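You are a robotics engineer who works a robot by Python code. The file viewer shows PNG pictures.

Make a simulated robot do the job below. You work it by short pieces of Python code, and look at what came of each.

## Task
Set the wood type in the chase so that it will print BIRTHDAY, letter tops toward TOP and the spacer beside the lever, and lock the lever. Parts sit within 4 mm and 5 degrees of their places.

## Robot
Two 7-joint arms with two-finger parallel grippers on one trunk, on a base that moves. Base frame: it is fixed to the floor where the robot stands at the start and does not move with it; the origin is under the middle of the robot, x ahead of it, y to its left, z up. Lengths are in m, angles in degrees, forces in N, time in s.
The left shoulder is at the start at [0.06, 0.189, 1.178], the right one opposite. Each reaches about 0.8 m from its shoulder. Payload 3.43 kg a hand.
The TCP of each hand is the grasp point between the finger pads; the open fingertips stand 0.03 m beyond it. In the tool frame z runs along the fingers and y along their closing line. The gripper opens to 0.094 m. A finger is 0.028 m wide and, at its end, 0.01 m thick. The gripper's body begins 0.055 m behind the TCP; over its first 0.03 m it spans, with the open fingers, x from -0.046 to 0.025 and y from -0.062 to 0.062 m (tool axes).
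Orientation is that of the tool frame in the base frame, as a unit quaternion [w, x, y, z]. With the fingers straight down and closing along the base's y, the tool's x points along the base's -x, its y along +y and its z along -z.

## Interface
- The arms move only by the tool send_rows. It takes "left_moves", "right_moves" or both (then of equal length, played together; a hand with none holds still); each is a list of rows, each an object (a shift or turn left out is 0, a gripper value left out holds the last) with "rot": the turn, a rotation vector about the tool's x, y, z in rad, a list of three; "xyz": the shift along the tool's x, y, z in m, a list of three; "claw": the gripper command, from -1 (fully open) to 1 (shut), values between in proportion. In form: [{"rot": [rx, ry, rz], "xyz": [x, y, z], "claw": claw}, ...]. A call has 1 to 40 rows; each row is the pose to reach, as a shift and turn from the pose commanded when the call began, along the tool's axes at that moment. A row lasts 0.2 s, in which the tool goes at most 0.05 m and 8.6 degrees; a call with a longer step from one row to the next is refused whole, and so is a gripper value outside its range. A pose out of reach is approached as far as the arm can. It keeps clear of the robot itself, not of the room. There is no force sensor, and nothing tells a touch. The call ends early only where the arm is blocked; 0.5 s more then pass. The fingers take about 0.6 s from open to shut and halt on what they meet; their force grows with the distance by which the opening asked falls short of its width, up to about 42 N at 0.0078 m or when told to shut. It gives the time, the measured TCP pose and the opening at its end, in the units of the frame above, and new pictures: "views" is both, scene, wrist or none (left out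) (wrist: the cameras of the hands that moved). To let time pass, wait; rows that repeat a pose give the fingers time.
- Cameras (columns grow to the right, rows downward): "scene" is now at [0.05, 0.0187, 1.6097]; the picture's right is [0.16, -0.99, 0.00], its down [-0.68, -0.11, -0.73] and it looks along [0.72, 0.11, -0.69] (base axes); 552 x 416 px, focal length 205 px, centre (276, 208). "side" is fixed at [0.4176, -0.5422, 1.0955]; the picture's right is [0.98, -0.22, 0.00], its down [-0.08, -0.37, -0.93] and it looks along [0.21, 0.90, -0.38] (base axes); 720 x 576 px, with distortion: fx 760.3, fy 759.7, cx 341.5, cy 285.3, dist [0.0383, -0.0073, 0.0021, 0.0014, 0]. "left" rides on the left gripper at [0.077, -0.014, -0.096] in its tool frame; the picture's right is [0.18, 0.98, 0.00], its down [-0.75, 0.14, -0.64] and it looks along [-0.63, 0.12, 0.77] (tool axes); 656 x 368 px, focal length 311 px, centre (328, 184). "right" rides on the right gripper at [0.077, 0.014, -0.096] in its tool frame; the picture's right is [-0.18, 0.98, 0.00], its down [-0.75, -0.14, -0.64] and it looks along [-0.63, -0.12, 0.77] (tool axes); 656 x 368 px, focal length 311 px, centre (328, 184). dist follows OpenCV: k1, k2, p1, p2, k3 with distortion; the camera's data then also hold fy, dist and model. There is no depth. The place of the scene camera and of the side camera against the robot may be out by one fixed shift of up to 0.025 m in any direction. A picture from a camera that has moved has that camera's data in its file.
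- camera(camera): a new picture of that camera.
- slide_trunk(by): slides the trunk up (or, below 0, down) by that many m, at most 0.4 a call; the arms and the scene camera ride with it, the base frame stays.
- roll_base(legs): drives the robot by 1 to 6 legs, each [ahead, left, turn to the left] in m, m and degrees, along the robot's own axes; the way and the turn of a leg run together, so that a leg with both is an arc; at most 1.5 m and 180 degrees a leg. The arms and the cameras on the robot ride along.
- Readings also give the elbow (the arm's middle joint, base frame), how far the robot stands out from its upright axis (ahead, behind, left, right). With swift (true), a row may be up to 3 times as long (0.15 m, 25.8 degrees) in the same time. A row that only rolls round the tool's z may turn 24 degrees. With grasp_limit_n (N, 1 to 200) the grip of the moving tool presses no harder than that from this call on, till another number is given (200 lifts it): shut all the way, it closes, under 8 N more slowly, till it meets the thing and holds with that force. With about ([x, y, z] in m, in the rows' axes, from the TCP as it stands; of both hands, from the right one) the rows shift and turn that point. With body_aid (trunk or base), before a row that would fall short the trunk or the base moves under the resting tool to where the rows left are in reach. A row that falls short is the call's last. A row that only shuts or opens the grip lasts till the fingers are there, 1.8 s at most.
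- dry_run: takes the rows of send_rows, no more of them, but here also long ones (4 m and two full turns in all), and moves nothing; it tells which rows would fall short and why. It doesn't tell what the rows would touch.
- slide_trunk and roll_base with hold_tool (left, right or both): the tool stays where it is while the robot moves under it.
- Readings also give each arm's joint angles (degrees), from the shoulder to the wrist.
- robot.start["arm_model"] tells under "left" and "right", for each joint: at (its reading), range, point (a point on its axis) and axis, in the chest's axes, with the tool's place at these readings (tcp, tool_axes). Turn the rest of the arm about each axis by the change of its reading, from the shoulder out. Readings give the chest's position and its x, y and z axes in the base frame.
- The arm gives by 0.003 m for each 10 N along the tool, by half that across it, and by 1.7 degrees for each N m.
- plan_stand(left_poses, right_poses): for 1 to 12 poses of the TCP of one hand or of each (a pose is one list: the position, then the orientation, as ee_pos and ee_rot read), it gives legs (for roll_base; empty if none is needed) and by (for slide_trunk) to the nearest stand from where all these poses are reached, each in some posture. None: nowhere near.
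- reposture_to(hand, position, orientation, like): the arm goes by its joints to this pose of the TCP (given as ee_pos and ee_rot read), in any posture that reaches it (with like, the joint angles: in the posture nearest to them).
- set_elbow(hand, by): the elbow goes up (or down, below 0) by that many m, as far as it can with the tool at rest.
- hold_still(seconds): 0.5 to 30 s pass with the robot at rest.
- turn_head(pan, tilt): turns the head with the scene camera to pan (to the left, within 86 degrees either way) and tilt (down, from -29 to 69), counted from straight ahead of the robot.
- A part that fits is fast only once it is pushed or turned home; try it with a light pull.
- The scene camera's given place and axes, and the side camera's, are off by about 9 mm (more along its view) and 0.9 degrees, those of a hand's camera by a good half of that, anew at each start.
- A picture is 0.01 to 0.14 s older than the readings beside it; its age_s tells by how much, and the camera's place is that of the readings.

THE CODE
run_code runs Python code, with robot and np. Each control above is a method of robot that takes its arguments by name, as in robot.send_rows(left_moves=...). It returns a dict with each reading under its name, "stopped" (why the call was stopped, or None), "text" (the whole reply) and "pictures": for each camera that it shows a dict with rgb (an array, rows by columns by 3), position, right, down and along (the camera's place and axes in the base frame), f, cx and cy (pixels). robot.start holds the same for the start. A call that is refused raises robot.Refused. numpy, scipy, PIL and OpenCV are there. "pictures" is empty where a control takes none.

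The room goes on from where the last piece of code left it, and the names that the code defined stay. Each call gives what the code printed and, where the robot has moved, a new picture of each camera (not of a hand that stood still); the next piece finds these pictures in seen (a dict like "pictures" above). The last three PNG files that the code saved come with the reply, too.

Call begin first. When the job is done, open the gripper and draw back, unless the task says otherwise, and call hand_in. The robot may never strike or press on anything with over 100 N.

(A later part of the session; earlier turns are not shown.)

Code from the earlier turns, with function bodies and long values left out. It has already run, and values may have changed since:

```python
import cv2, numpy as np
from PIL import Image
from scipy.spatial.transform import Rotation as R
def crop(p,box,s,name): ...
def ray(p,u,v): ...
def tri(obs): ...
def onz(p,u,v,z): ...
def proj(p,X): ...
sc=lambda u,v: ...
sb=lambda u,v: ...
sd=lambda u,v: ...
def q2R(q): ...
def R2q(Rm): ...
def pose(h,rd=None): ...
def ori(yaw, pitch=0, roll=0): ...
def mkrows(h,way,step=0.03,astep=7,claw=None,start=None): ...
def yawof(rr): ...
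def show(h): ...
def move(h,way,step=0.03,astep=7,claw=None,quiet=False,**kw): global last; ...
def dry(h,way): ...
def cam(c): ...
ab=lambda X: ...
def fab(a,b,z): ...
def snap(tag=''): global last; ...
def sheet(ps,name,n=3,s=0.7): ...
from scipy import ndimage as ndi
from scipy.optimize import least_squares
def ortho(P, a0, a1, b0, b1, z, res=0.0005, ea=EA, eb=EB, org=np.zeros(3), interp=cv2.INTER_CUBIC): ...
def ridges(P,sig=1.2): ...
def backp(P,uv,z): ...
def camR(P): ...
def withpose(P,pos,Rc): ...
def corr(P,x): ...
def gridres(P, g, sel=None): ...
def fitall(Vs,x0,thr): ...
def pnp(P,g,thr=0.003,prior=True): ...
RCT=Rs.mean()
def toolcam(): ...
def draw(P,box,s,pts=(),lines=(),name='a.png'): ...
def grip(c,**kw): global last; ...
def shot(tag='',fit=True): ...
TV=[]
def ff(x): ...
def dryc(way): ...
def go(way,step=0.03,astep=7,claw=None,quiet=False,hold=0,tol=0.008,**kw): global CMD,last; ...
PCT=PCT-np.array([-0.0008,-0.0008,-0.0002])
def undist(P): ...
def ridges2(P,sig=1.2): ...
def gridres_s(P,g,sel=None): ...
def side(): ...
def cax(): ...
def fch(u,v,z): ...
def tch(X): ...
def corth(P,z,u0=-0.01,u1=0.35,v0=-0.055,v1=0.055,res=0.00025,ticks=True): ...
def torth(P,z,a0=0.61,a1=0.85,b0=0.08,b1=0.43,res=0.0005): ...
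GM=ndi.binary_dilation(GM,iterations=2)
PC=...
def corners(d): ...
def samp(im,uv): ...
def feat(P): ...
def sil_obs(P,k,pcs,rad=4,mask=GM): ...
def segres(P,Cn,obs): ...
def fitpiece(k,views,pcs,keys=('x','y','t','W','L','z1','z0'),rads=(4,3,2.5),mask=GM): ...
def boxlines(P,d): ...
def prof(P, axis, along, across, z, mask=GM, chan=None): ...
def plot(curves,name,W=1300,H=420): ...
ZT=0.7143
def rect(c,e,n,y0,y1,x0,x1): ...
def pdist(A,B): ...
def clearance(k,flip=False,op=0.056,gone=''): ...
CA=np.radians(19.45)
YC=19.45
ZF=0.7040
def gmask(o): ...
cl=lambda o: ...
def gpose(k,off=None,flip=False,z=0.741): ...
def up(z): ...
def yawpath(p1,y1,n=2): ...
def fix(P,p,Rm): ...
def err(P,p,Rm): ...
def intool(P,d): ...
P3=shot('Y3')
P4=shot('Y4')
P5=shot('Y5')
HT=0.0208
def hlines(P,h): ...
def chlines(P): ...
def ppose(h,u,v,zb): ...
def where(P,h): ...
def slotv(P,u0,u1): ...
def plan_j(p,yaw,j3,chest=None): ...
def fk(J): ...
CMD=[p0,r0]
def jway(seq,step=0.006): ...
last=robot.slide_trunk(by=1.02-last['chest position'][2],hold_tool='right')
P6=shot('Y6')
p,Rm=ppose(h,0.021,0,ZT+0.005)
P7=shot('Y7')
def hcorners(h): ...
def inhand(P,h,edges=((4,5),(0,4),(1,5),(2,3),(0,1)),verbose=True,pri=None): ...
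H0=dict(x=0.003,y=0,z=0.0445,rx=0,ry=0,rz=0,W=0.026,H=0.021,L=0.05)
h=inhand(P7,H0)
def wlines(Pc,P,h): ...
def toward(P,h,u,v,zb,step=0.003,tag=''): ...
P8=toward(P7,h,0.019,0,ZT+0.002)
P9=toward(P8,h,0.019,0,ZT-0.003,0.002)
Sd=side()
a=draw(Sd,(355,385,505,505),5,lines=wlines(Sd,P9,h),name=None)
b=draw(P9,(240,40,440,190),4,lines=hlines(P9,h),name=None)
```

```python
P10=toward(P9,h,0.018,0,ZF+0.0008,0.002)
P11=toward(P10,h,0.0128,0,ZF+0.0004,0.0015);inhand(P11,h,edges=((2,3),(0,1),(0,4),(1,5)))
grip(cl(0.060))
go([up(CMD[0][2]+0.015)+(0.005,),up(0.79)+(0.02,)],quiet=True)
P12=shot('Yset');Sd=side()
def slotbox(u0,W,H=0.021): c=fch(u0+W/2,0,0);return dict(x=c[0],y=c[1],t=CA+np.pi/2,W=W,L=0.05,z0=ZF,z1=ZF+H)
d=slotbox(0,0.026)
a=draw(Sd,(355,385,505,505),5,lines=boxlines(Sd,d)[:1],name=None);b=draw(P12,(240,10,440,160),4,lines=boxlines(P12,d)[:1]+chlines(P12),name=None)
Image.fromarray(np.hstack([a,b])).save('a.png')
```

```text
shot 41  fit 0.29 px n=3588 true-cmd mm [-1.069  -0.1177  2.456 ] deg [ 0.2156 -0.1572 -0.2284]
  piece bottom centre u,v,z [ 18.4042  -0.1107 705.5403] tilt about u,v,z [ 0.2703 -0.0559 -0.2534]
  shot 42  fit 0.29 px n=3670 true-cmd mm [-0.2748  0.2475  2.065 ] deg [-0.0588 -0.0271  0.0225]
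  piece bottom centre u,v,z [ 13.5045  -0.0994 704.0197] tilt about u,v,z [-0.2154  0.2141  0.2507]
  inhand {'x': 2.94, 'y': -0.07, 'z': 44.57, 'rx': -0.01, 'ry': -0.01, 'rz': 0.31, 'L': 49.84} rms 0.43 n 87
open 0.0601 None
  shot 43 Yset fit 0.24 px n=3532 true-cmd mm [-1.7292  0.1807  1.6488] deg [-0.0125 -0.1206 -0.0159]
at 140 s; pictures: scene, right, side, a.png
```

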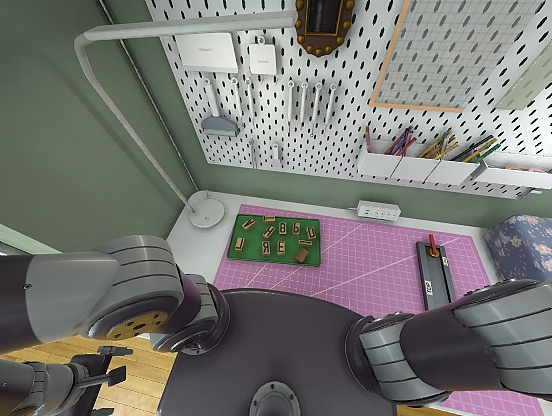

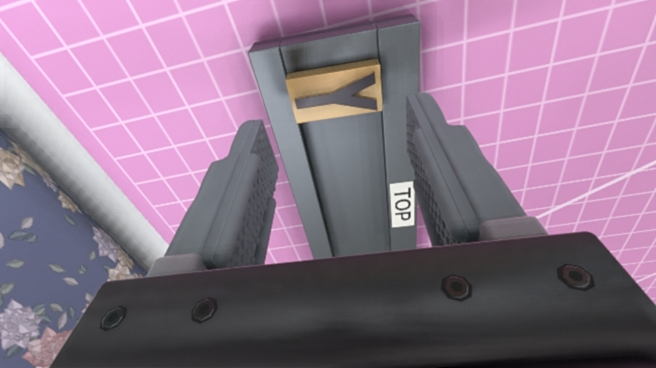

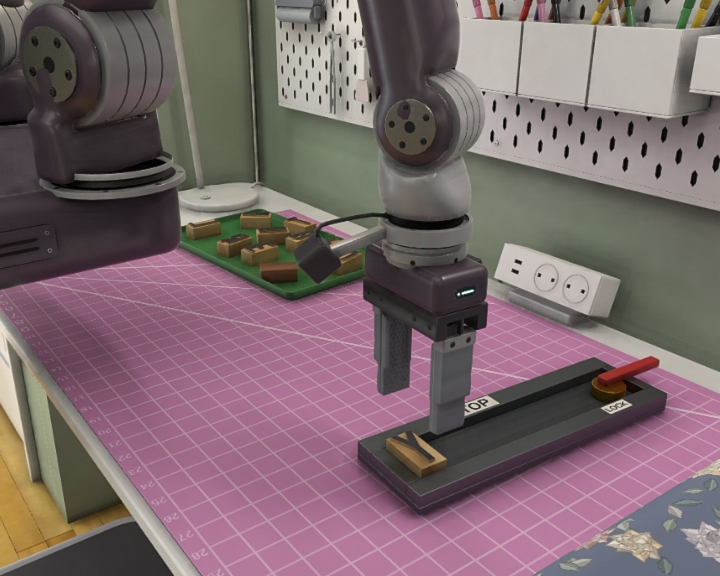

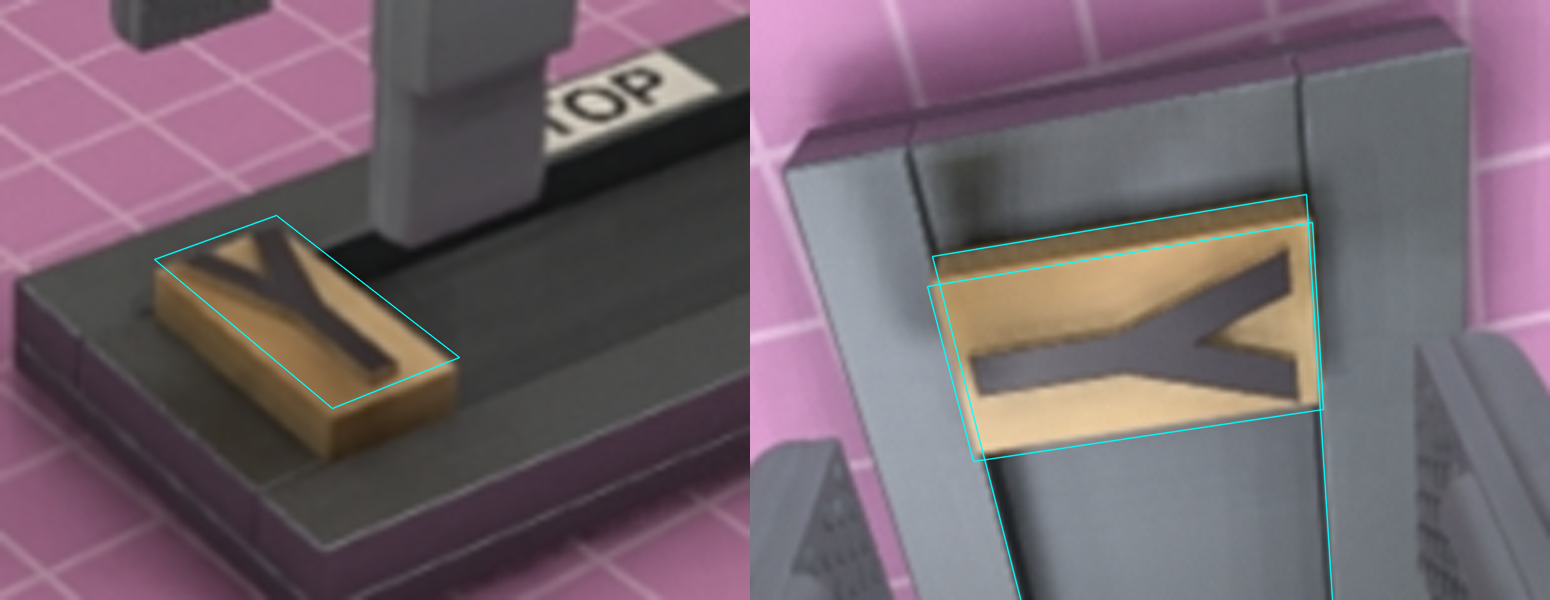

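```python
ZF=0.7025
def trunk(z):
    global last
    if abs(z-last['chest position'][2])>0.008:
        last=robot.slide_trunk(by=z-last['chest position'][2],hold_tool='right');print('trunk',last['chest position'][2],last['stopped'],(pose('right')[0]-CMD[0])*1000)
def curyaw(): return (yawof(CMD[1])+120)%360-120
def hover(k,off=None,flip=False,op=0.058,chest=None):
    p,yaw=gpose(k,off,flip,z=0.79);y0=curyaw()
    way=[(fab(0.66,-0.19,0.81),ori(y0)),(fab(0.70,0.02,0.81),ori(y0+(yaw-y0)*0.4))] if ab(CMD[0])[1]<-0.1 else []
    if chest:
        go(way+[(fab(0.70,0.2,0.81),ori(y0+(yaw-y0)*0.7))],claw=cl(op),quiet=True,step=0.035,astep=8);trunk(chest);way=[]
    go(way+[(p,ori(yaw))],claw=cl(op),step=0.035,astep=8)
    P=shot(k+'h');fitpiece(k,TV+[P],PC,keys=('x','y','t'),mask=GM|gmask(op))
    p,yaw=gpose(k,off,flip,z=0.757);go([fix(P,p,ori(yaw))],step=0.012,quiet=True)
    P=shot(k+'2');print('  err',*err(P,p,ori(yaw)))
    tmp={q:dict(d) for q,d in PC.items()};fitpiece(k,[P],tmp,keys=('x','y','t'),mask=gmask(op));print('  in tool',intool(P,tmp[k]),intool(P,PC[k]))
    draw(P,(200,20,470,220),4,lines=boxlines(P,PC[k]),name='a.png');return P
def take(k,P,off=None,flip=False,z=0.741):
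    p,yaw=gpose(k,off,flip,z=z);go([fix(P,p,ori(yaw))],step=0.005,quiet=True)
    P3=shot(k+'3');e=err(P3,p,ori(yaw));print('  err',*e)
    assert abs(e[0][2])<1.5 and abs(e[0][1])<2.5,'not down'
    grip(1,grasp_limit_n=14);assert abs(last['right_opening']-0.0497)<0.0015
    P4=shot(k+'4')
    go([up(CMD[0][2]+0.012)+(0.004,),up(0.795)+(0.015,)],quiet=True)
    P5=shot(k+'5');d=PC.pop(k)
    H0=dict(x=(0.016-d['W']/2 if off is None else off),y=0,z=P4['T'][0][2]-0.697,rx=0,ry=0,rz=0,W=d['W'],H=0.020 if k=='S' else 0.021,L=0.05)
    h=inhand(P5,H0)
    Image.fromarray(np.hstack([draw(Q,(240,50,440,210),3,name=None,lines=hlines(Q,h) if Q is P5 else ()) for Q in (P3,P4,P5)])).save('a.png')
    return H0,h
Pk=hover('A',chest=1.065)
```

```text
trunk 1.0639 None [-1.9091 -1.0438  1.    ]
read-cmd mm [-3.4623 -2.099   4.4   ] deg [-0.0727  0.0886 -0.0578] open 0.0588 J [-46.3, 67.3, 2.3, 60.9, 0.1, 49.6, -8.2] elbow [0.603  0.2231] 1.147
  shot 44 Ah fit 0.14 px n=447 true-cmd mm [-1.7926 -4.5206  2.6181] deg [-0.247  -0.1448  0.0804]
A ab [0.765  0.3887] t 168.7 W 26.0 L 50.0 z1 718.3 z0 698.5 rms 0.42 n 429
  shot 45 A2 fit 0.11 px n=367 true-cmd mm [-0.74   -4.0479  3.0956] deg [-0.3035 -0.0793  0.105 ]
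  err [-0.6692 -0.9399 -0.4775] [-0.0531  0.0683 -0.0244]
A ab [0.765  0.3887] t 168.7 W 26.0 L 50.0 z1 718.3 z0 698.5 rms 0.00 n 3
  in tool (array([ 3.5985,  0.8868, 58.9696]), np.float64(-0.024440367229734257)) (array([ 3.5985,  0.8868, 58.9696]), np.float64(-0.024440367229734257))
at 149 s; pictures: scene, right, left, side, a.png
```

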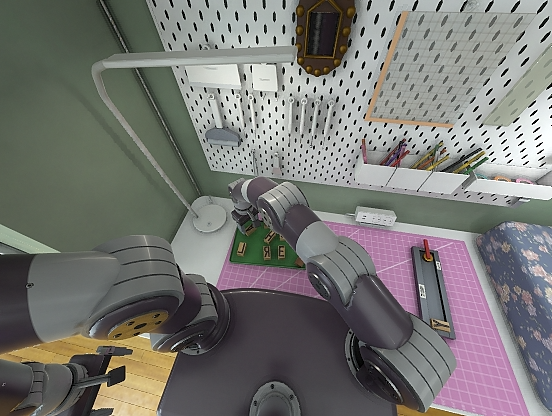

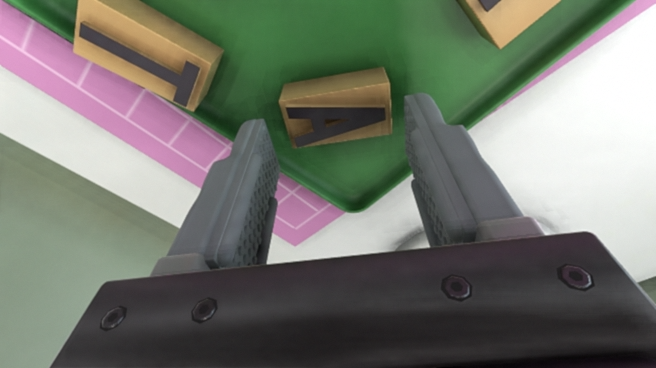

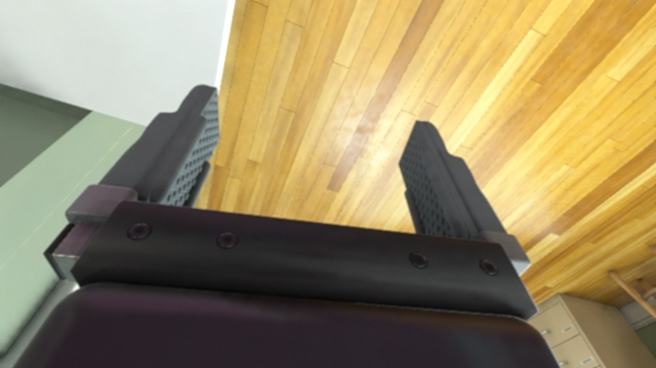

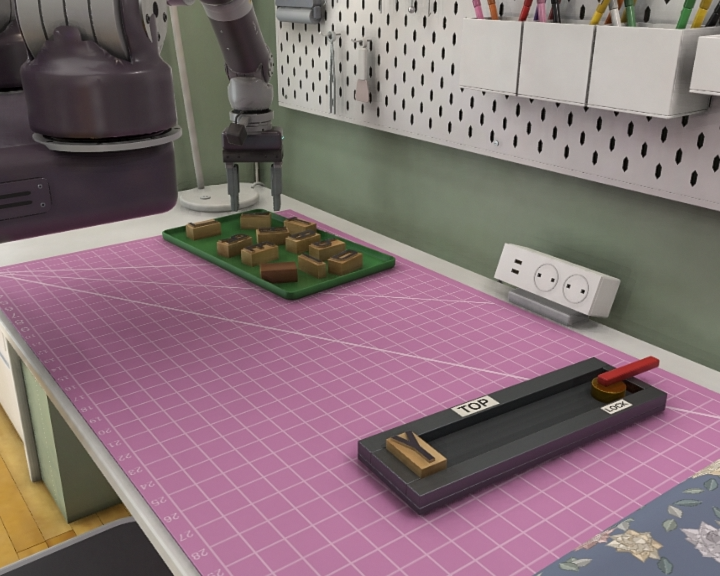

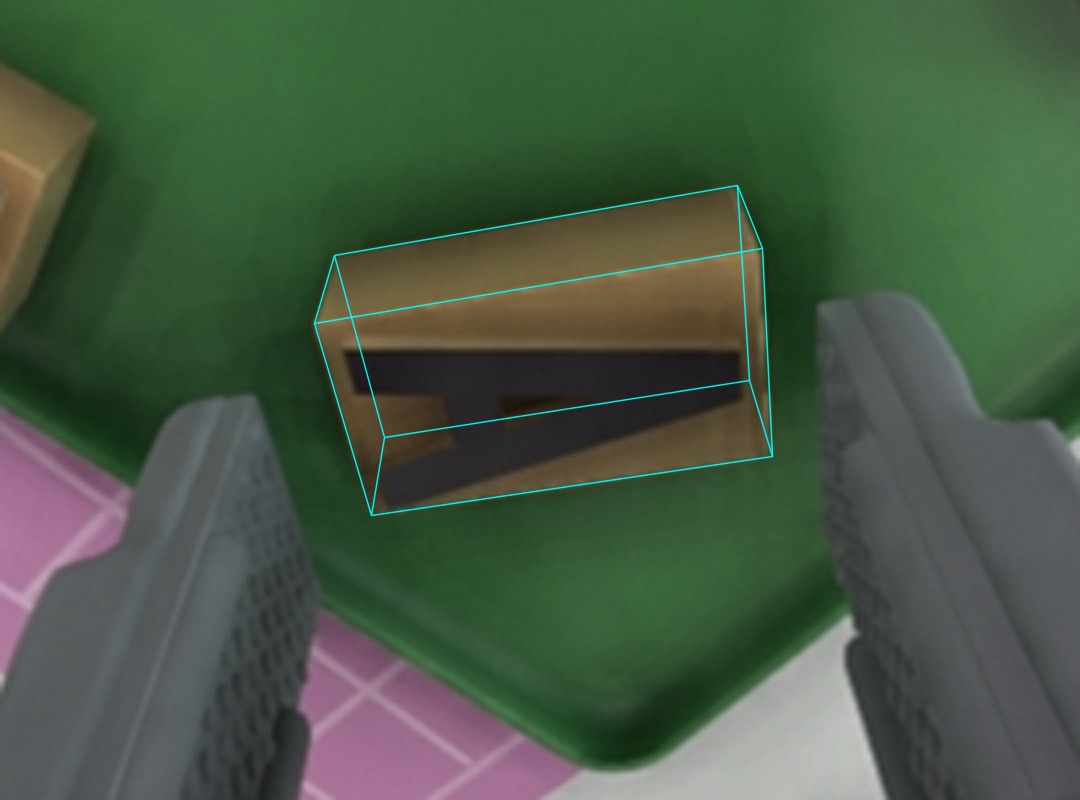

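```python
H0,h=take('A',Pk,z=0.7405)
```

```text
shot 46 A3 fit 0.13 px n=315 true-cmd mm [-2.0045 -3.6968  3.484 ] deg [-0.0579  0.1335  0.013 ]
  err [-0.0973  1.3087 -0.3884] [-0.2567 -0.1991  0.0924]
open 0.0492 None
  shot 47 A4 fit 0.15 px n=351 true-cmd mm [-2.7595 -3.8003  3.4617] deg [-0.1509 -0.0887  0.0525]
  shot 48 A5 fit 0.10 px n=394 true-cmd mm [-2.6859 -3.4341  3.3955] deg [-0.0364 -0.0716  0.1126]
  inhand {'x': 1.78, 'y': -0.23, 'z': 43.89, 'rx': 0.02, 'ry': 0.16, 'rz': -0.06, 'L': 50.11} rms 0.35 n 125
at 155 s; pictures: scene, right, side, a.png
```

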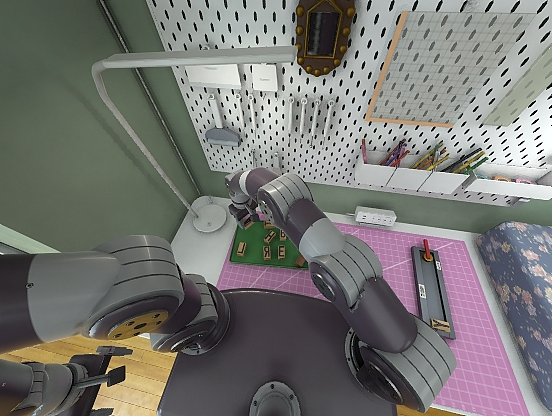

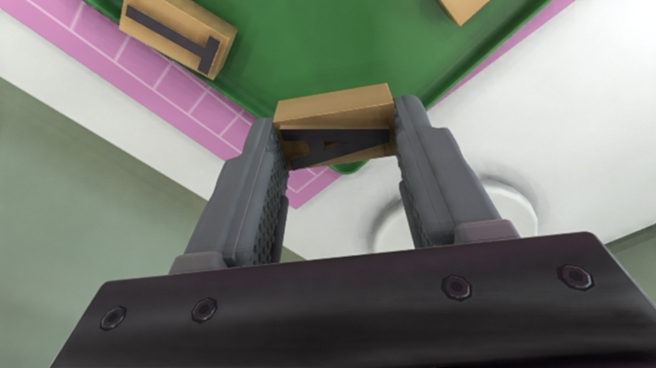

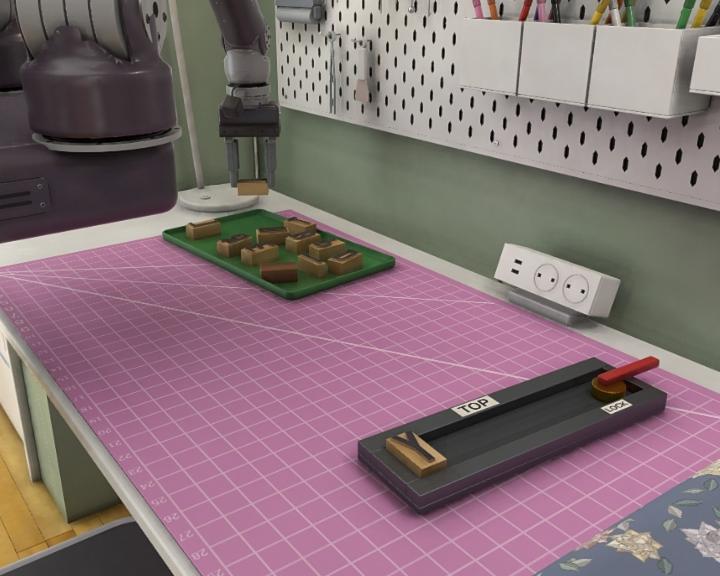

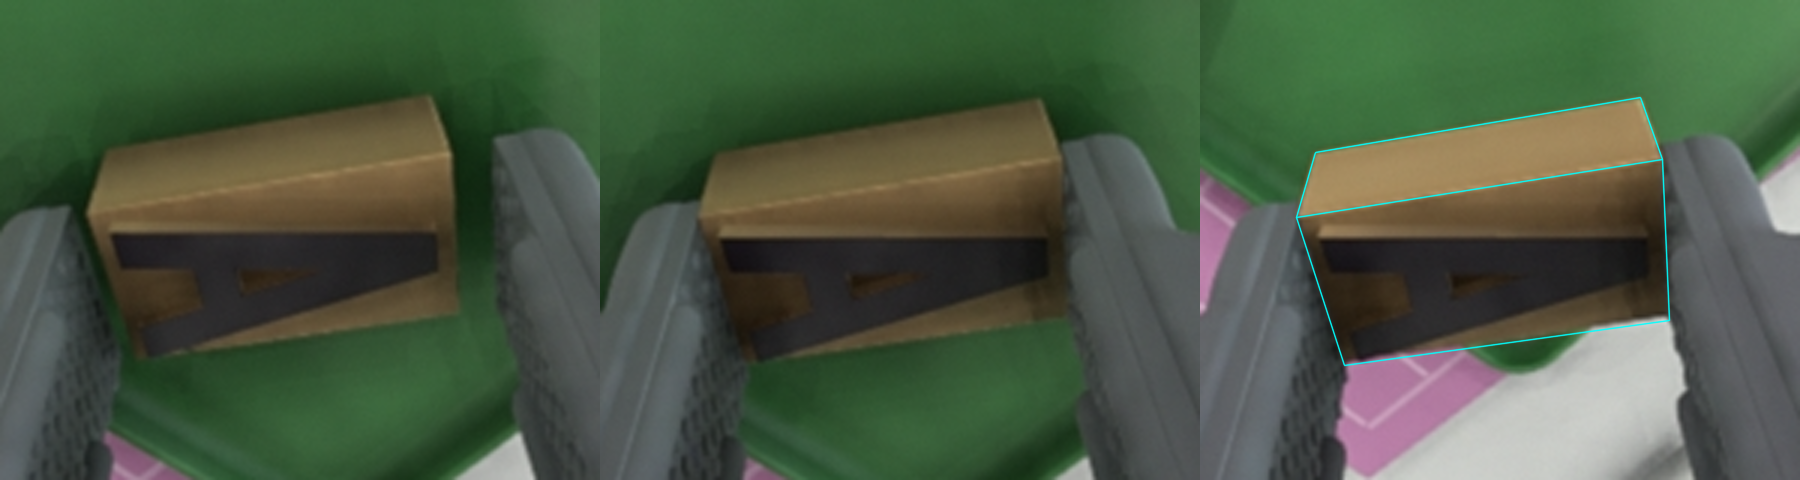

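```python
def carry(H0,h,u,chest=1.02):
    y0=curyaw()
    if abs(last['chest position'][2]-chest)>0.012:
        go([(fab(0.70,0.2,0.81),ori(y0+(YC-y0)*0.3))],quiet=True);trunk(chest)
    p,Rm=ppose(h,u,0,ZT+0.032)
    go([(fab(0.70,0.02,0.81),ori(y0+(YC-y0)*0.6)),(fab(0.67,-0.18,0.81),ori(YC)),(p,Rm)],step=0.033,astep=8)
    P=shot('over');h=inhand(P,dict(H0,x=h['x']));h['ry']=0;where(P,h)
    P=toward(P,h,u,0,ZT+0.014,0.008);h=inhand(P,dict(H0,x=h['x']));h['ry']=0
    return P,h
def insert(P,h,u,Wv=0.0003):
    P=toward(P,h,u,0,ZT+0.0025,0.004)
    for it in range(4):
        c,a=where(P,h) if it else (tch(P['T'][0]+P['T'][1].apply([h['x'],h['y'],h['z']])),[0,0,0])
        if abs(c[1])<Wv and abs(a[2])<0.5: break
        P=toward(P,h,u,0,ZT+0.002,0.002)
    P=toward(P,h,u,0,ZT-0.003,0.002)
    c,a=where(P,h);h2=inhand(P,h,edges=((2,3),(0,1),(0,4),(1,5)),pri=dict(x=0.0003,y=0.001,z=0.002,rx=0.02,ry=0.004,rz=0.02))
    view(P,h)
    ok=c[2]<ZT-0.0018 and abs(a[0])<0.8
    print('entered',ok);return P,ok
def view(P,h,name='a.png'):
    Sd=side();c=proj(Sd,P['T'][0]+P['T'][1].apply([0,0,0.035]))[0].astype(int)
    a=draw(Sd,(c[0]-75,c[1]-60,c[0]+75,c[1]+60),5,lines=wlines(Sd,P,h)[:1],name=None);b=draw(P,(240,40,440,190),4,lines=hlines(P,h),name=None)
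    Image.fromarray(np.hstack([a,b])).save(name)
Pc,h=carry(H0,h,0.045)
Pc,ok=insert(Pc,h,0.045)
```

```text
trunk 1.025 None [-2.3091 -2.7438  3.2   ]
read-cmd mm [-2.6792 -1.0444  3.607 ] deg [ 0.0789 -0.061  -0.0538] open 0.0492 J [61.5, 25.4, 24.6, 111.5, 0.7, 18.4, -57.1] elbow [ 0.4896 -0.183 ] 1.2423
  shot 49 over fit 0.24 px n=3676 true-cmd mm [-0.1711 -1.9971  3.1704] deg [ 0.016  -0.0954  0.1809]
  inhand {'x': 1.61, 'y': -0.16, 'z': 43.92, 'rx': 0.01, 'ry': 0.07, 'rz': -0.06, 'L': 49.97} rms 0.35 n 134
  piece bottom centre u,v,z [ 44.4158  -1.7733 749.4369] tilt about u,v,z [-0.0061 -0.2567  0.1799]
  shot 50  fit 0.26 px n=3612 true-cmd mm [-0.1801 -2.1594  1.6827] deg [ 0.1547 -0.2682  0.1347]
  piece bottom centre u,v,z [ 45.0976  -0.0923 726.8065] tilt about u,v,z [ 0.0736 -0.2089 -0.0461]
  inhand {'x': 1.78, 'y': -0.1, 'z': 43.9, 'rx': 0.01, 'ry': 0.35, 'rz': -0.11, 'L': 50.02} rms 0.37 n 134
  shot 51  fit 0.27 px n=3517 true-cmd mm [-0.5502 -2.3888  2.821 ] deg [ 0.0306 -0.0804  0.1278]
  piece bottom centre u,v,z [ 44.4074  -0.1347 717.9455] tilt about u,v,z [-0.0547  0.2183 -0.007 ]
  shot 52  fit 0.28 px n=3501 true-cmd mm [ 0.0709 -2.1706  2.1031] deg [-0.1134  0.0875  0.1319]
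  piece bottom centre u,v,z [ 45.5004  -0.0626 710.5889] tilt about u,v,z [-0.0801  0.2061  0.004 ]
  piece bottom centre u,v,z [ 45.5004  -0.0626 710.5889] tilt about u,v,z [-0.0801  0.2061  0.004 ]
  inhand {'x': 1.91, 'y': -0.24, 'z': 43.99, 'rx': 0.5, 'ry': 0.08, 'rz': -0.66} rms 0.41 n 99
entered True
at 166 s; pictures: scene, right, left, side, a.png
```

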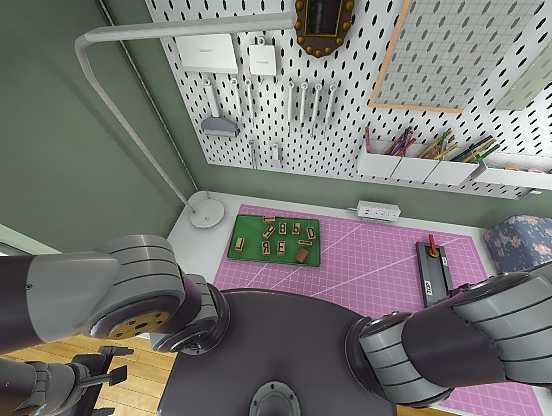

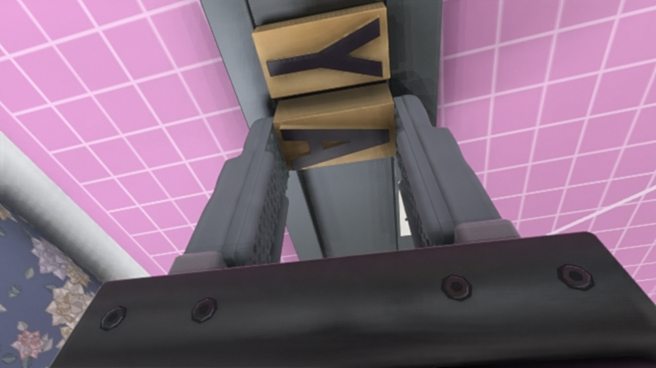

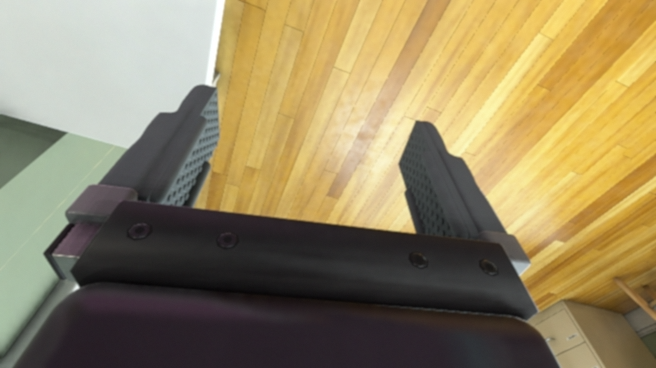

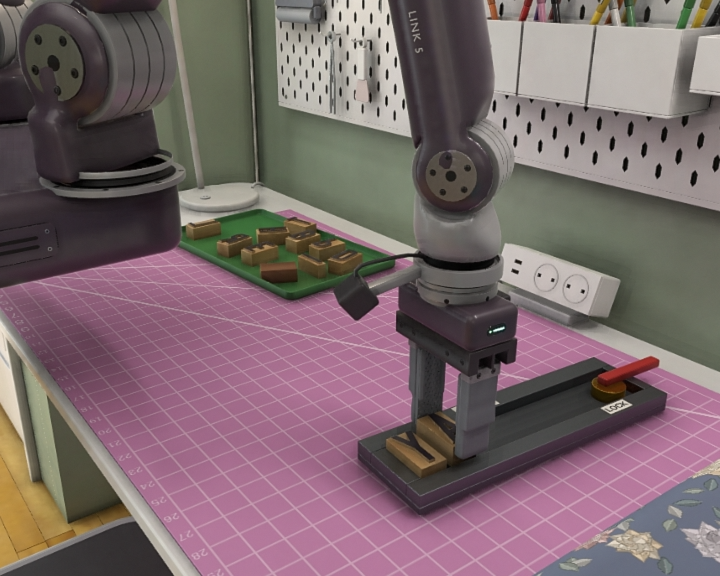

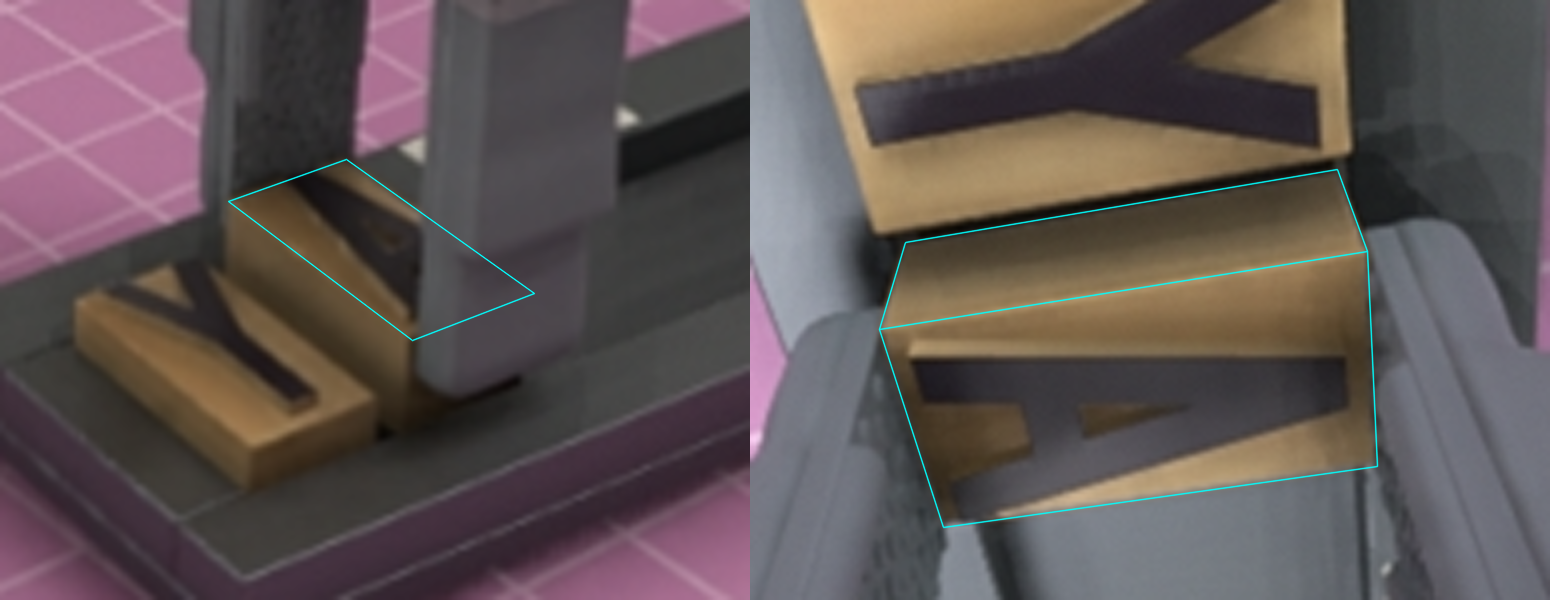

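```python
def seat(P,h,uin,uf,push=0.0003):
    P=toward(P,h,uin,0,ZF+0.0013,0.002)
    if uf is not None: P=toward(P,h,uf-push,0,ZF+0.0008,0.0015)
    grip(cl(0.060))
    go([up(CMD[0][2]+0.015)+(0.005,),up(0.79)+(0.02,)],quiet=True)
    Q=shot('set');Sd=side();d=slotbox((uf or uin)-h['W']/2,h['W'],h['H']);c=proj(Sd,np.array([d['x'],d['y'],0.72]))[0].astype(int)
    a=draw(Sd,(c[0]-85,c[1]-50,c[0]+65,c[1]+70),5,lines=boxlines(Sd,d)[:1],name=None);b=draw(Q,(240,0,440,150),4,lines=boxlines(Q,d)[:1],name=None)
    Image.fromarray(np.hstack([a,b])).save('b.png');return Q
Q=seat(Pc,h,0.044,0.039)
print(clearance('I'))
Pk=hover('I',off=0.0,op=0.057)
```

```text
shot 53  fit 0.29 px n=3449 true-cmd mm [-0.7075 -1.8954  2.5722] deg [ 0.0584 -0.1931  0.1122]
  piece bottom centre u,v,z [ 43.6041   0.5721 704.2597] tilt about u,v,z [ 0.0689 -0.3217 -0.0195]
  shot 54  fit 0.29 px n=3420 true-cmd mm [ 0.314  -1.7922  2.4907] deg [ 0.0708 -0.038   0.1728]
  piece bottom centre u,v,z [ 39.5887  -0.1965 703.223 ] tilt about u,v,z [0.0631 0.1422 0.0607]
open 0.0602 None
  shot 55 set fit 0.25 px n=3488 true-cmd mm [-0.3662 -2.411   2.3284] deg [ 0.0659 -0.1603  0.17  ]
[(np.float64(8.9), 'P'), (np.float64(-2.0), 'D')]
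read-cmd mm [-3.8628 -2.134   3.6   ] deg [-0.0507  0.2235  0.2031] open 0.0573 J [-25.4, 27.9, 24.2, 105.5, 0.3, 22.5, 23.7] elbow [0.5899 0.0955] 1.2333
  shot 56 Ih fit 0.28 px n=2660 true-cmd mm [-2.5837 -2.5629  4.3537] deg [-0.2431  0.1153  0.1978]
I ab [0.7169 0.1554] t 115.6 W 14.0 L 50.0 z1 718.1 z0 697.6 rms 0.30 n 551
  shot 57 I2 fit 0.33 px n=2205 true-cmd mm [-2.2512 -2.7441  3.4068] deg [-0.2329  0.0208 -0.0558]
  err [-0.2217 -0.3069  0.9469] [ 0.0319 -0.0902  0.2535]
I ab [0.7167 0.1555] t 115.6 W 14.0 L 50.0 z1 718.1 z0 697.6 rms 0.16 n 124
  in tool (array([ 0.4527,  0.4707, 58.4566]), np.float64(0.32122621335691165)) (array([ 0.3151,  0.3382, 58.4569]), np.float64(0.25346699761502967))
at 176 s; pictures: scene, right, side, b.png, a.png
```

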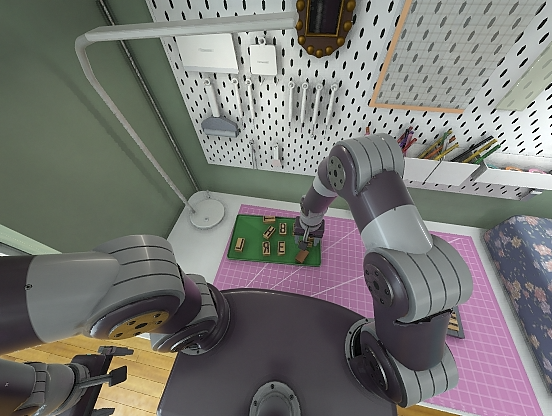

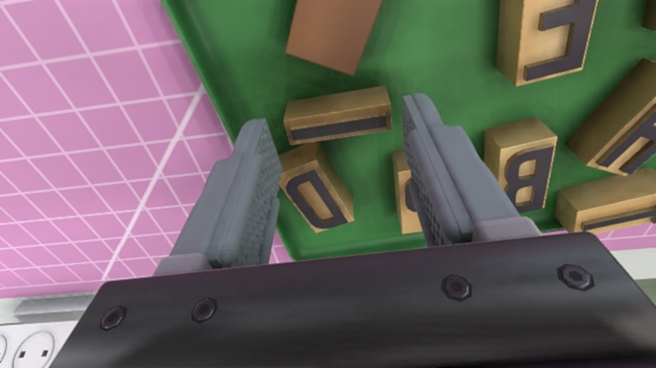

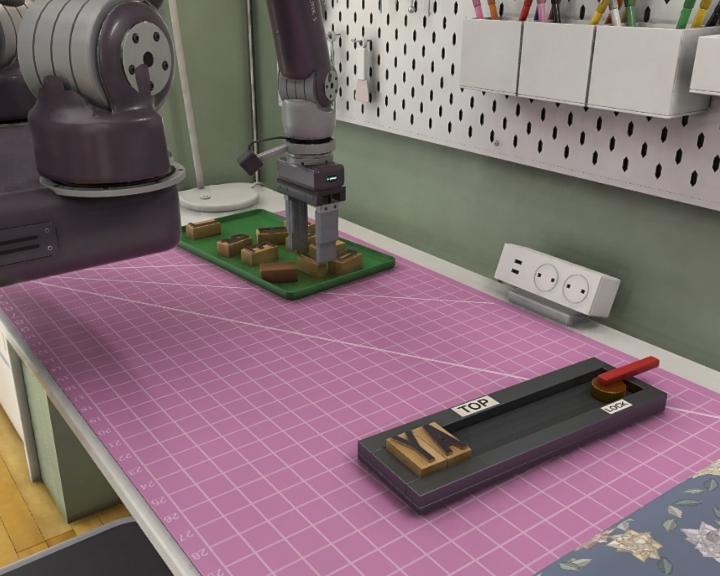

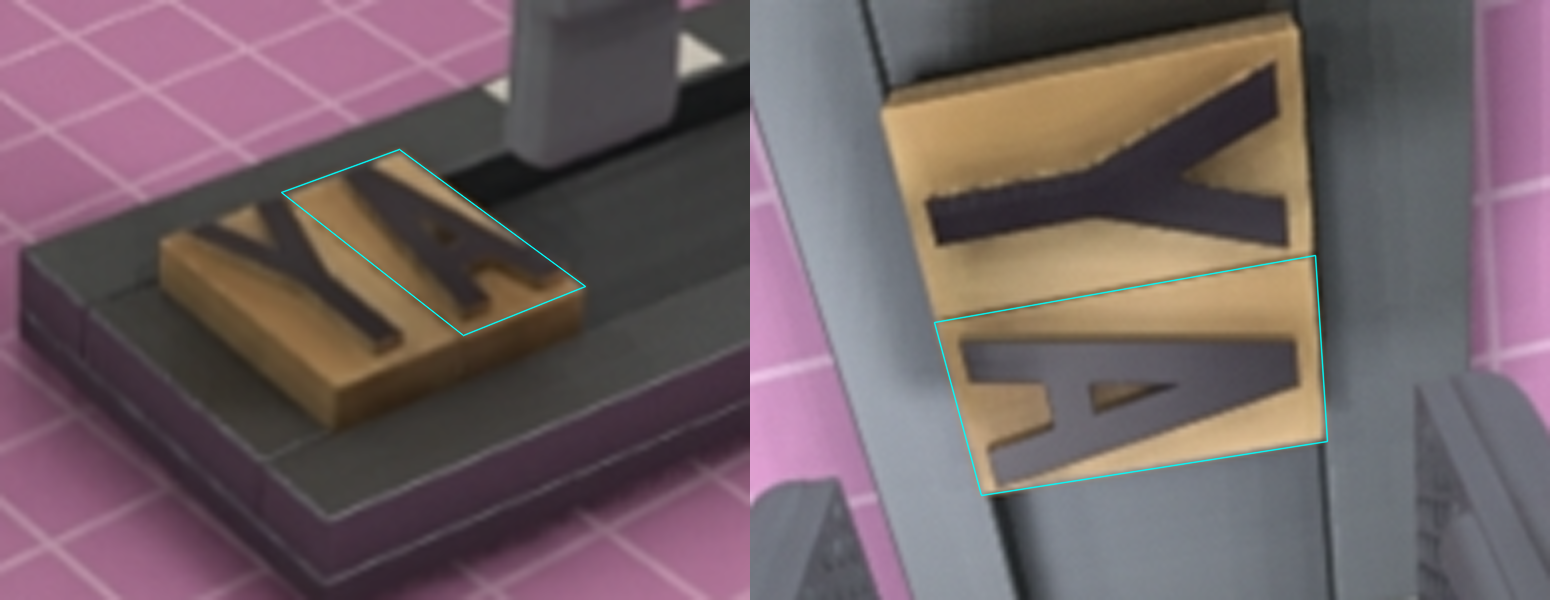

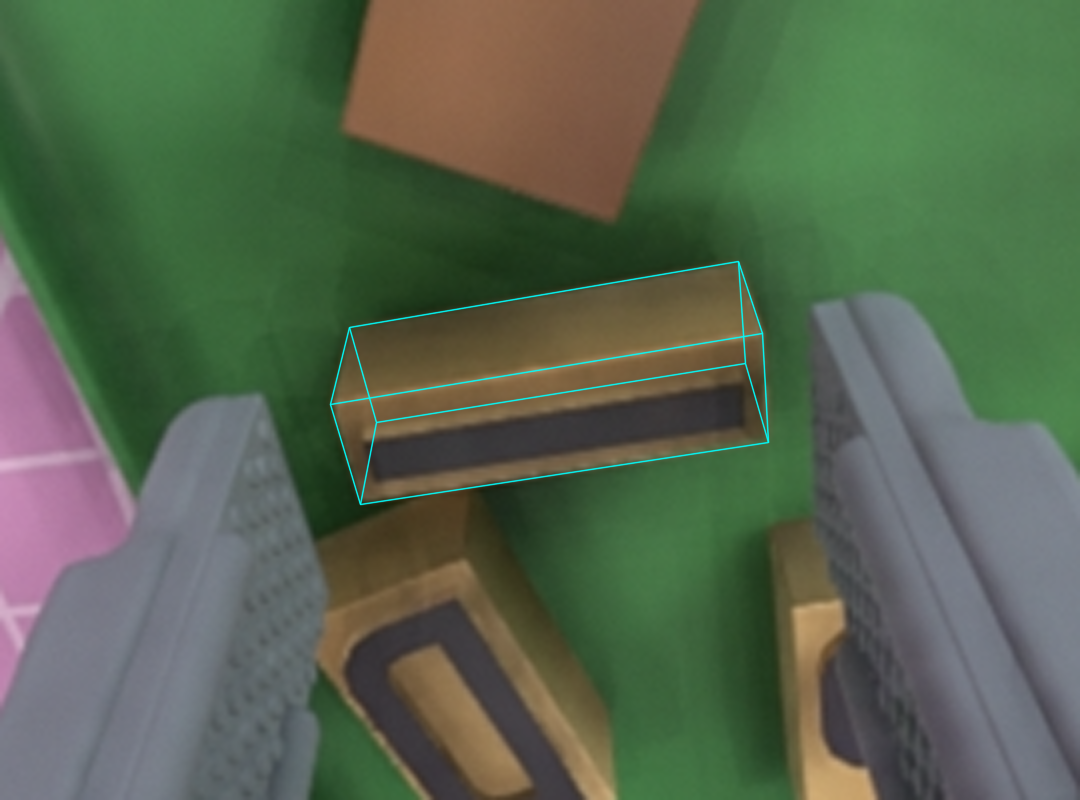

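```python
H0,h=take('I',Pk,off=0.0,z=0.7405)
import shutil;shutil.copy('a.png','b.png')
Pc,h=carry(H0,h,0.181)
Pc,ok=insert(Pc,h,0.181)
```

```text
shot 58 I3 fit 0.35 px n=1925 true-cmd mm [-2.0874 -3.2577  3.6971] deg [0.1584 0.1917 0.1896]
  err [ 0.074  -0.534  -0.2903] [-0.427  -0.0144 -0.245 ]
open 0.0496 None
  shot 59 I4 fit 0.35 px n=2058 true-cmd mm [-2.6898 -3.4175  3.4132] deg [0.0119 0.1596 0.199 ]
  shot 60 I5 fit 0.28 px n=2768 true-cmd mm [-2.0007 -3.9227  2.5443] deg [0.0358 0.0831 0.1464]
  inhand {'x': -0.31, 'y': -0.26, 'z': 43.52, 'rx': 0.01, 'ry': 0.06, 'rz': -0.02, 'L': 50.01} rms 0.28 n 124
read-cmd mm [-1.4009 -2.5986  1.7822] deg [ 0.1798  0.2095 -0.0958] open 0.0496 J [46.2, 37.2, 20.1, 90.9, 0.4, 32.0, -41.5] elbow [ 0.5609 -0.1759] 1.2091
  shot 61 over fit 0.25 px n=3494 true-cmd mm [-1.3353 -3.224   1.9973] deg [ 0.2345  0.0204 -0.0632]
  inhand {'x': -0.5, 'y': -0.18, 'z': 43.54, 'rx': -0.0, 'ry': -0.02, 'rz': -0.1, 'L': 49.91} rms 0.37 n 125
  piece bottom centre u,v,z [178.9046  -2.3363 748.2742] tilt about u,v,z [ 0.2363 -0.1225  0.0237]
  shot 62  fit 0.27 px n=3408 true-cmd mm [-1.6506 -2.8267  1.9192] deg [ 0.1848 -0.0545 -0.0288]
  piece bottom centre u,v,z [180.8763   0.4253 728.2226] tilt about u,v,z [-0.0719 -0.0541  0.0342]
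  inhand {'x': -0.41, 'y': -0.13, 'z': 43.54, 'rx': 0.0, 'ry': 0.12, 'rz': -0.05, 'L': 49.91} rms 0.38 n 132
  shot 63  fit 0.29 px n=3336 true-cmd mm [-1.7472 -2.3706  2.1824] deg [ 0.0617 -0.2399 -0.0794]
  piece bottom centre u,v,z [181.1621   0.3267 717.0649] tilt about u,v,z [-0.1778 -0.1337 -0.051 ]
  shot 64  fit 0.29 px n=3412 true-cmd mm [-1.529  -2.021   2.2498] deg [ 0.3245 -0.2184  0.3388]
  piece bottom centre u,v,z [181.3736   0.4532 716.3678] tilt about u,v,z [ 0.254  -0.0673  0.4188]
  piece bottom centre u,v,z [181.3736   0.4532 716.3678] tilt about u,v,z [ 0.254  -0.0673  0.4188]
  shot 65  fit 0.29 px n=3282 true-cmd mm [-0.8183 -2.0359  2.1996] deg [0.0834 0.0643 0.2707]
  piece bottom centre u,v,z [181.4015  -0.3529 716.2485] tilt about u,v,z [-0.1341  0.3466 -0.0677]
  piece bottom centre u,v,z [181.4015  -0.3529 716.2485] tilt about u,v,z [-0.1341  0.3466 -0.0677]
  shot 66  fit 0.29 px n=3415 true-cmd mm [-1.3461 -1.8779  1.6013] deg [-0.0459  0.0147  0.2704]
  piece bottom centre u,v,z [180.5581   0.2196 715.7022] tilt about u,v,z [-0.1384 -0.0041 -0.0003]
  piece bottom centre u,v,z [180.5581   0.2196 715.7022] tilt about u,v,z [-0.1384 -0.0041 -0.0003]
  shot 67  fit 0.30 px n=3334 true-cmd mm [-1.9651 -2.4677  2.925 ] deg [-0.0864 -0.167   0.208 ]
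  piece bottom centre u,v,z [180.3398  -0.4253 712.6253] tilt about u,v,z [-0.0984 -0.1581 -0.0623]
  piece bottom centre u,v,z [180.3398  -0.4253 712.6253] tilt about u,v,z [-0.0984 -0.1581 -0.0623]
  inhand {'x': -0.49, 'y': -0.31, 'z': 43.91, 'rx': 0.4, 'ry': 0.25, 'rz': 0.35} rms 0.48 n 102
entered False
at 189 s; pictures: scene, right, side, b.png, a.png
```

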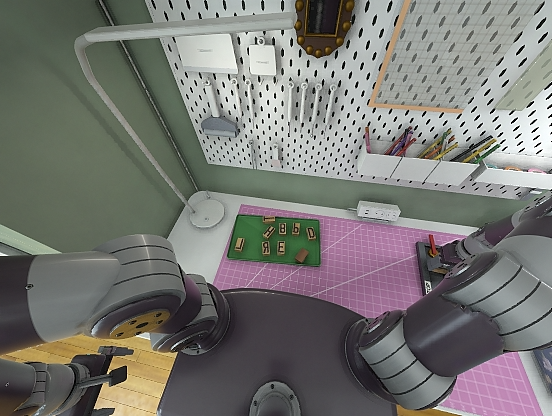

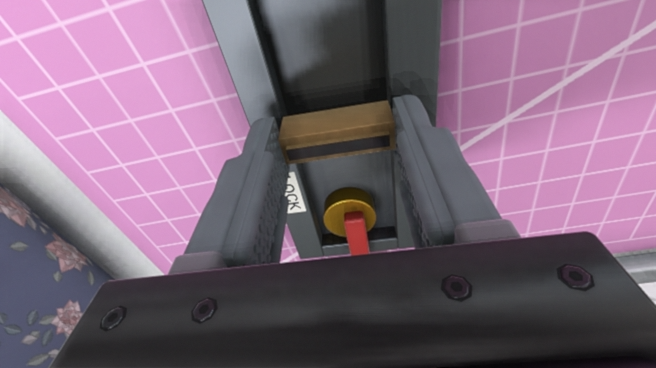

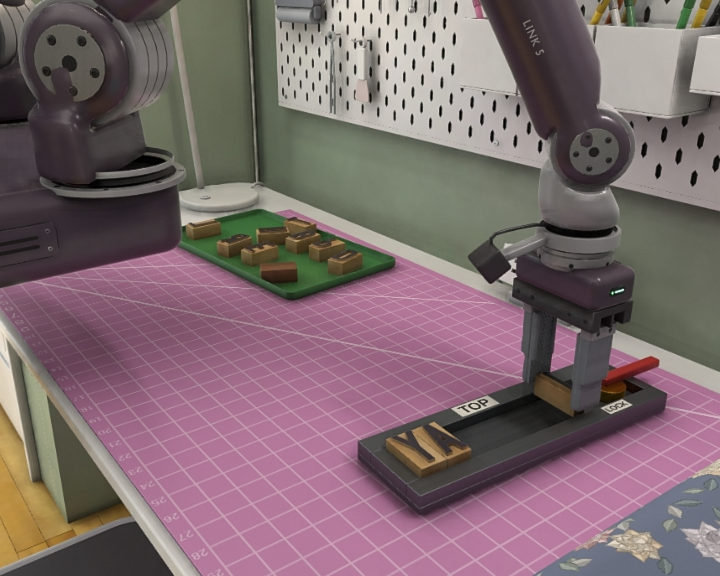

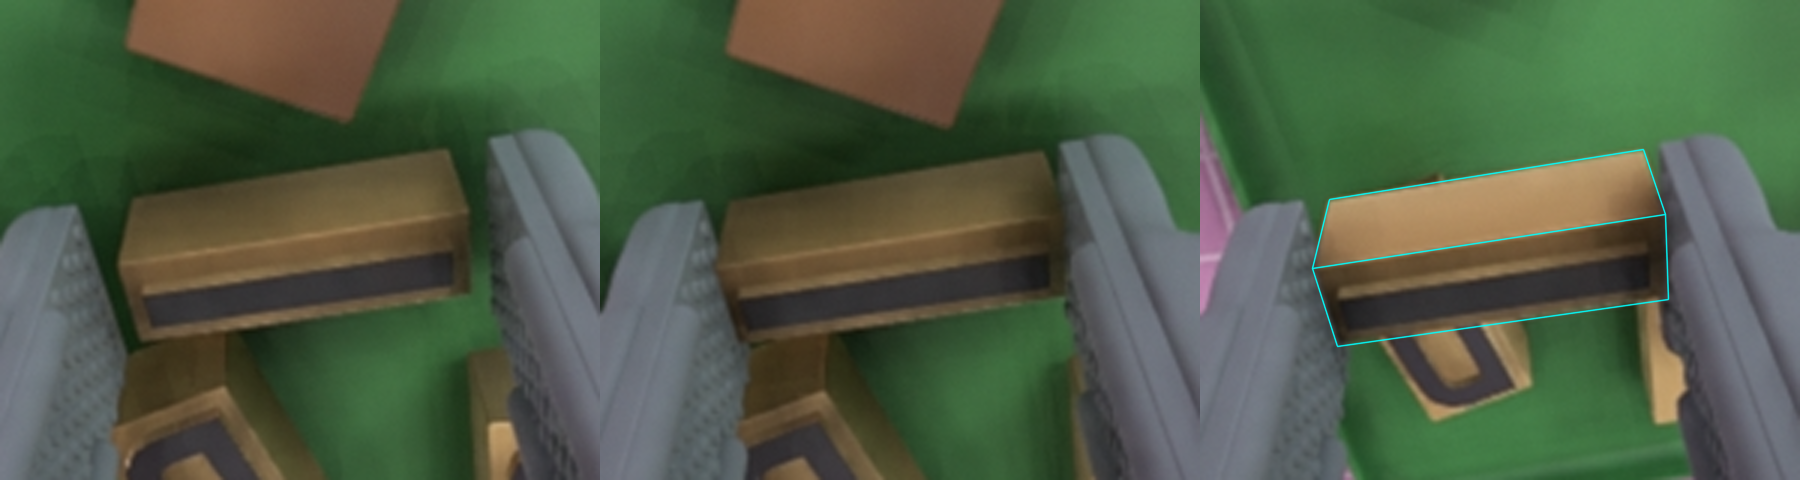

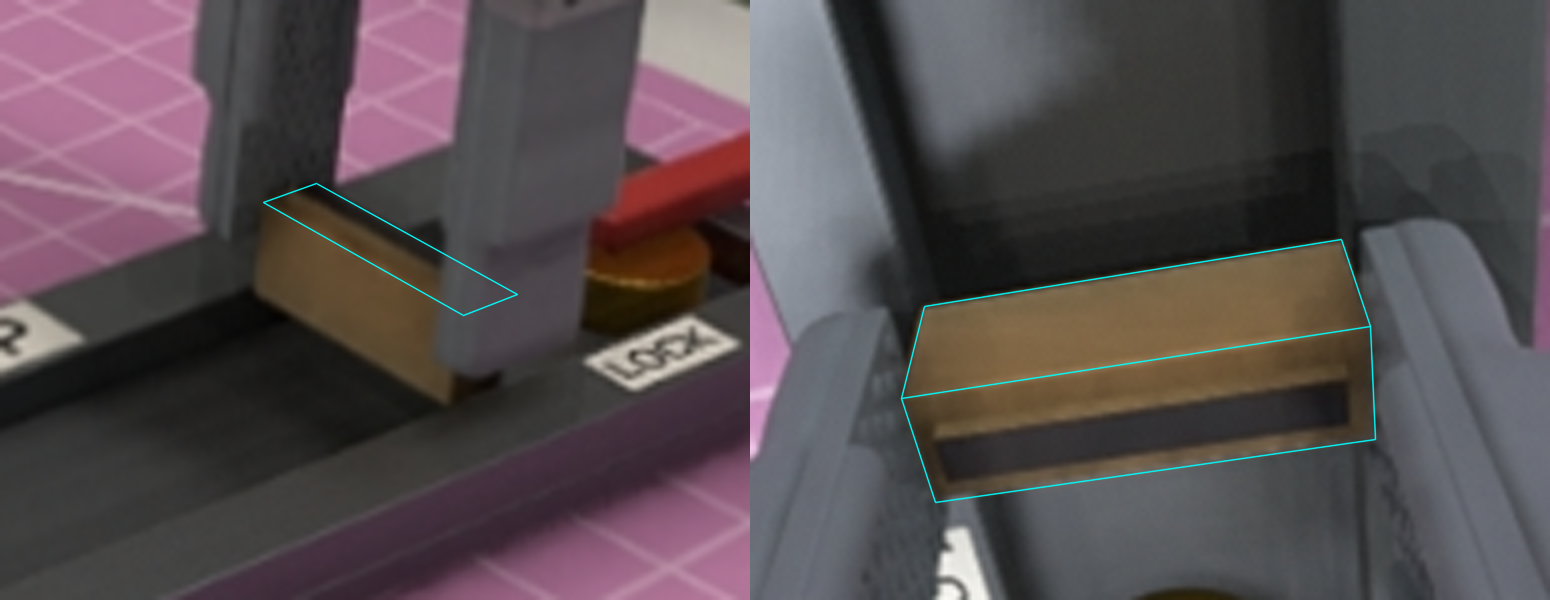

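```python
Pc=toward(Pc,h,0.181,0,ZT-0.005,0.0015);c,a=where(Pc,h);inhand(Pc,h,pri=dict(x=0.001,y=0.001,z=0.002,rx=0.02,ry=0.004,rz=0.02));view(Pc,h)
if c[2]<ZT-0.0035:
    Q=seat(Pc,h,0.181,None)
    print(clearance('D'))
    Pk=hover('D')
```

```text
shot 68  fit 0.30 px n=3260 true-cmd mm [-1.8572 -2.2768  1.9144] deg [ 0.2547 -0.0905  0.1357]
  piece bottom centre u,v,z [181.1964   0.4075 708.2897] tilt about u,v,z [ 0.3473 -0.0409 -0.0719]
  piece bottom centre u,v,z [181.1964   0.4075 708.2897] tilt about u,v,z [ 0.3473 -0.0409 -0.0719]
  inhand {'x': -0.62, 'y': -0.28, 'z': 44.02, 'rx': 0.34, 'ry': 0.2, 'rz': 0.23} rms 0.44 n 132
  shot 69  fit 0.30 px n=3215 true-cmd mm [-1.5645 -2.5595  1.9781] deg [ 0.5178 -0.0589  0.0522]
  piece bottom centre u,v,z [181.2254  -0.168  703.864 ] tilt about u,v,z [ 0.2588 -0.0574 -0.0832]
open 0.06 None
  shot 70 set fit 0.26 px n=3432 true-cmd mm [-1.4247 -1.3125  1.8438] deg [ 0.0298 -0.2077  0.1147]
[(np.float64(33.2), 'S'), (np.float64(20.4), 'P')]
read-cmd mm [-3.7733 -3.3757  1.7   ] deg [ 0.1044 -0.0471  0.0376] open 0.0575 J [-20.4, 32.3, 24.0, 97.1, 0.0, 26.5, -86.8] elbow [0.6115 0.0852] 1.2243
  shot 71 Dh fit 0.23 px n=1523 true-cmd mm [-3.2934 -4.8391  2.6292] deg [ 0.1111 -0.1184 -0.0289]
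D ab [0.7618 0.1361] t 221.4 W 26.0 L 50.0 z1 719.0 z0 698.1 rms 0.33 n 518
  shot 72 D2 fit 0.24 px n=956 true-cmd mm [-3.1553 -4.7789  2.4799] deg [ 0.0521 -0.1568  0.0379]
  err [ 0.0461 -0.1435  0.1494] [-0.0101  0.0698 -0.0667]
D ab [0.7619 0.136 ] t 221.5 W 26.0 L 50.0 z1 719.0 z0 698.1 rms 0.50 n 163
  in tool (array([ 3.006 ,  0.132 , 58.7972]), np.float64(0.11660395232331111)) (array([ 2.8822,  0.1365, 58.7971]), np.float64(-0.06670127347885656))
at 200 s; pictures: scene, right, side, b.png, a.png
```

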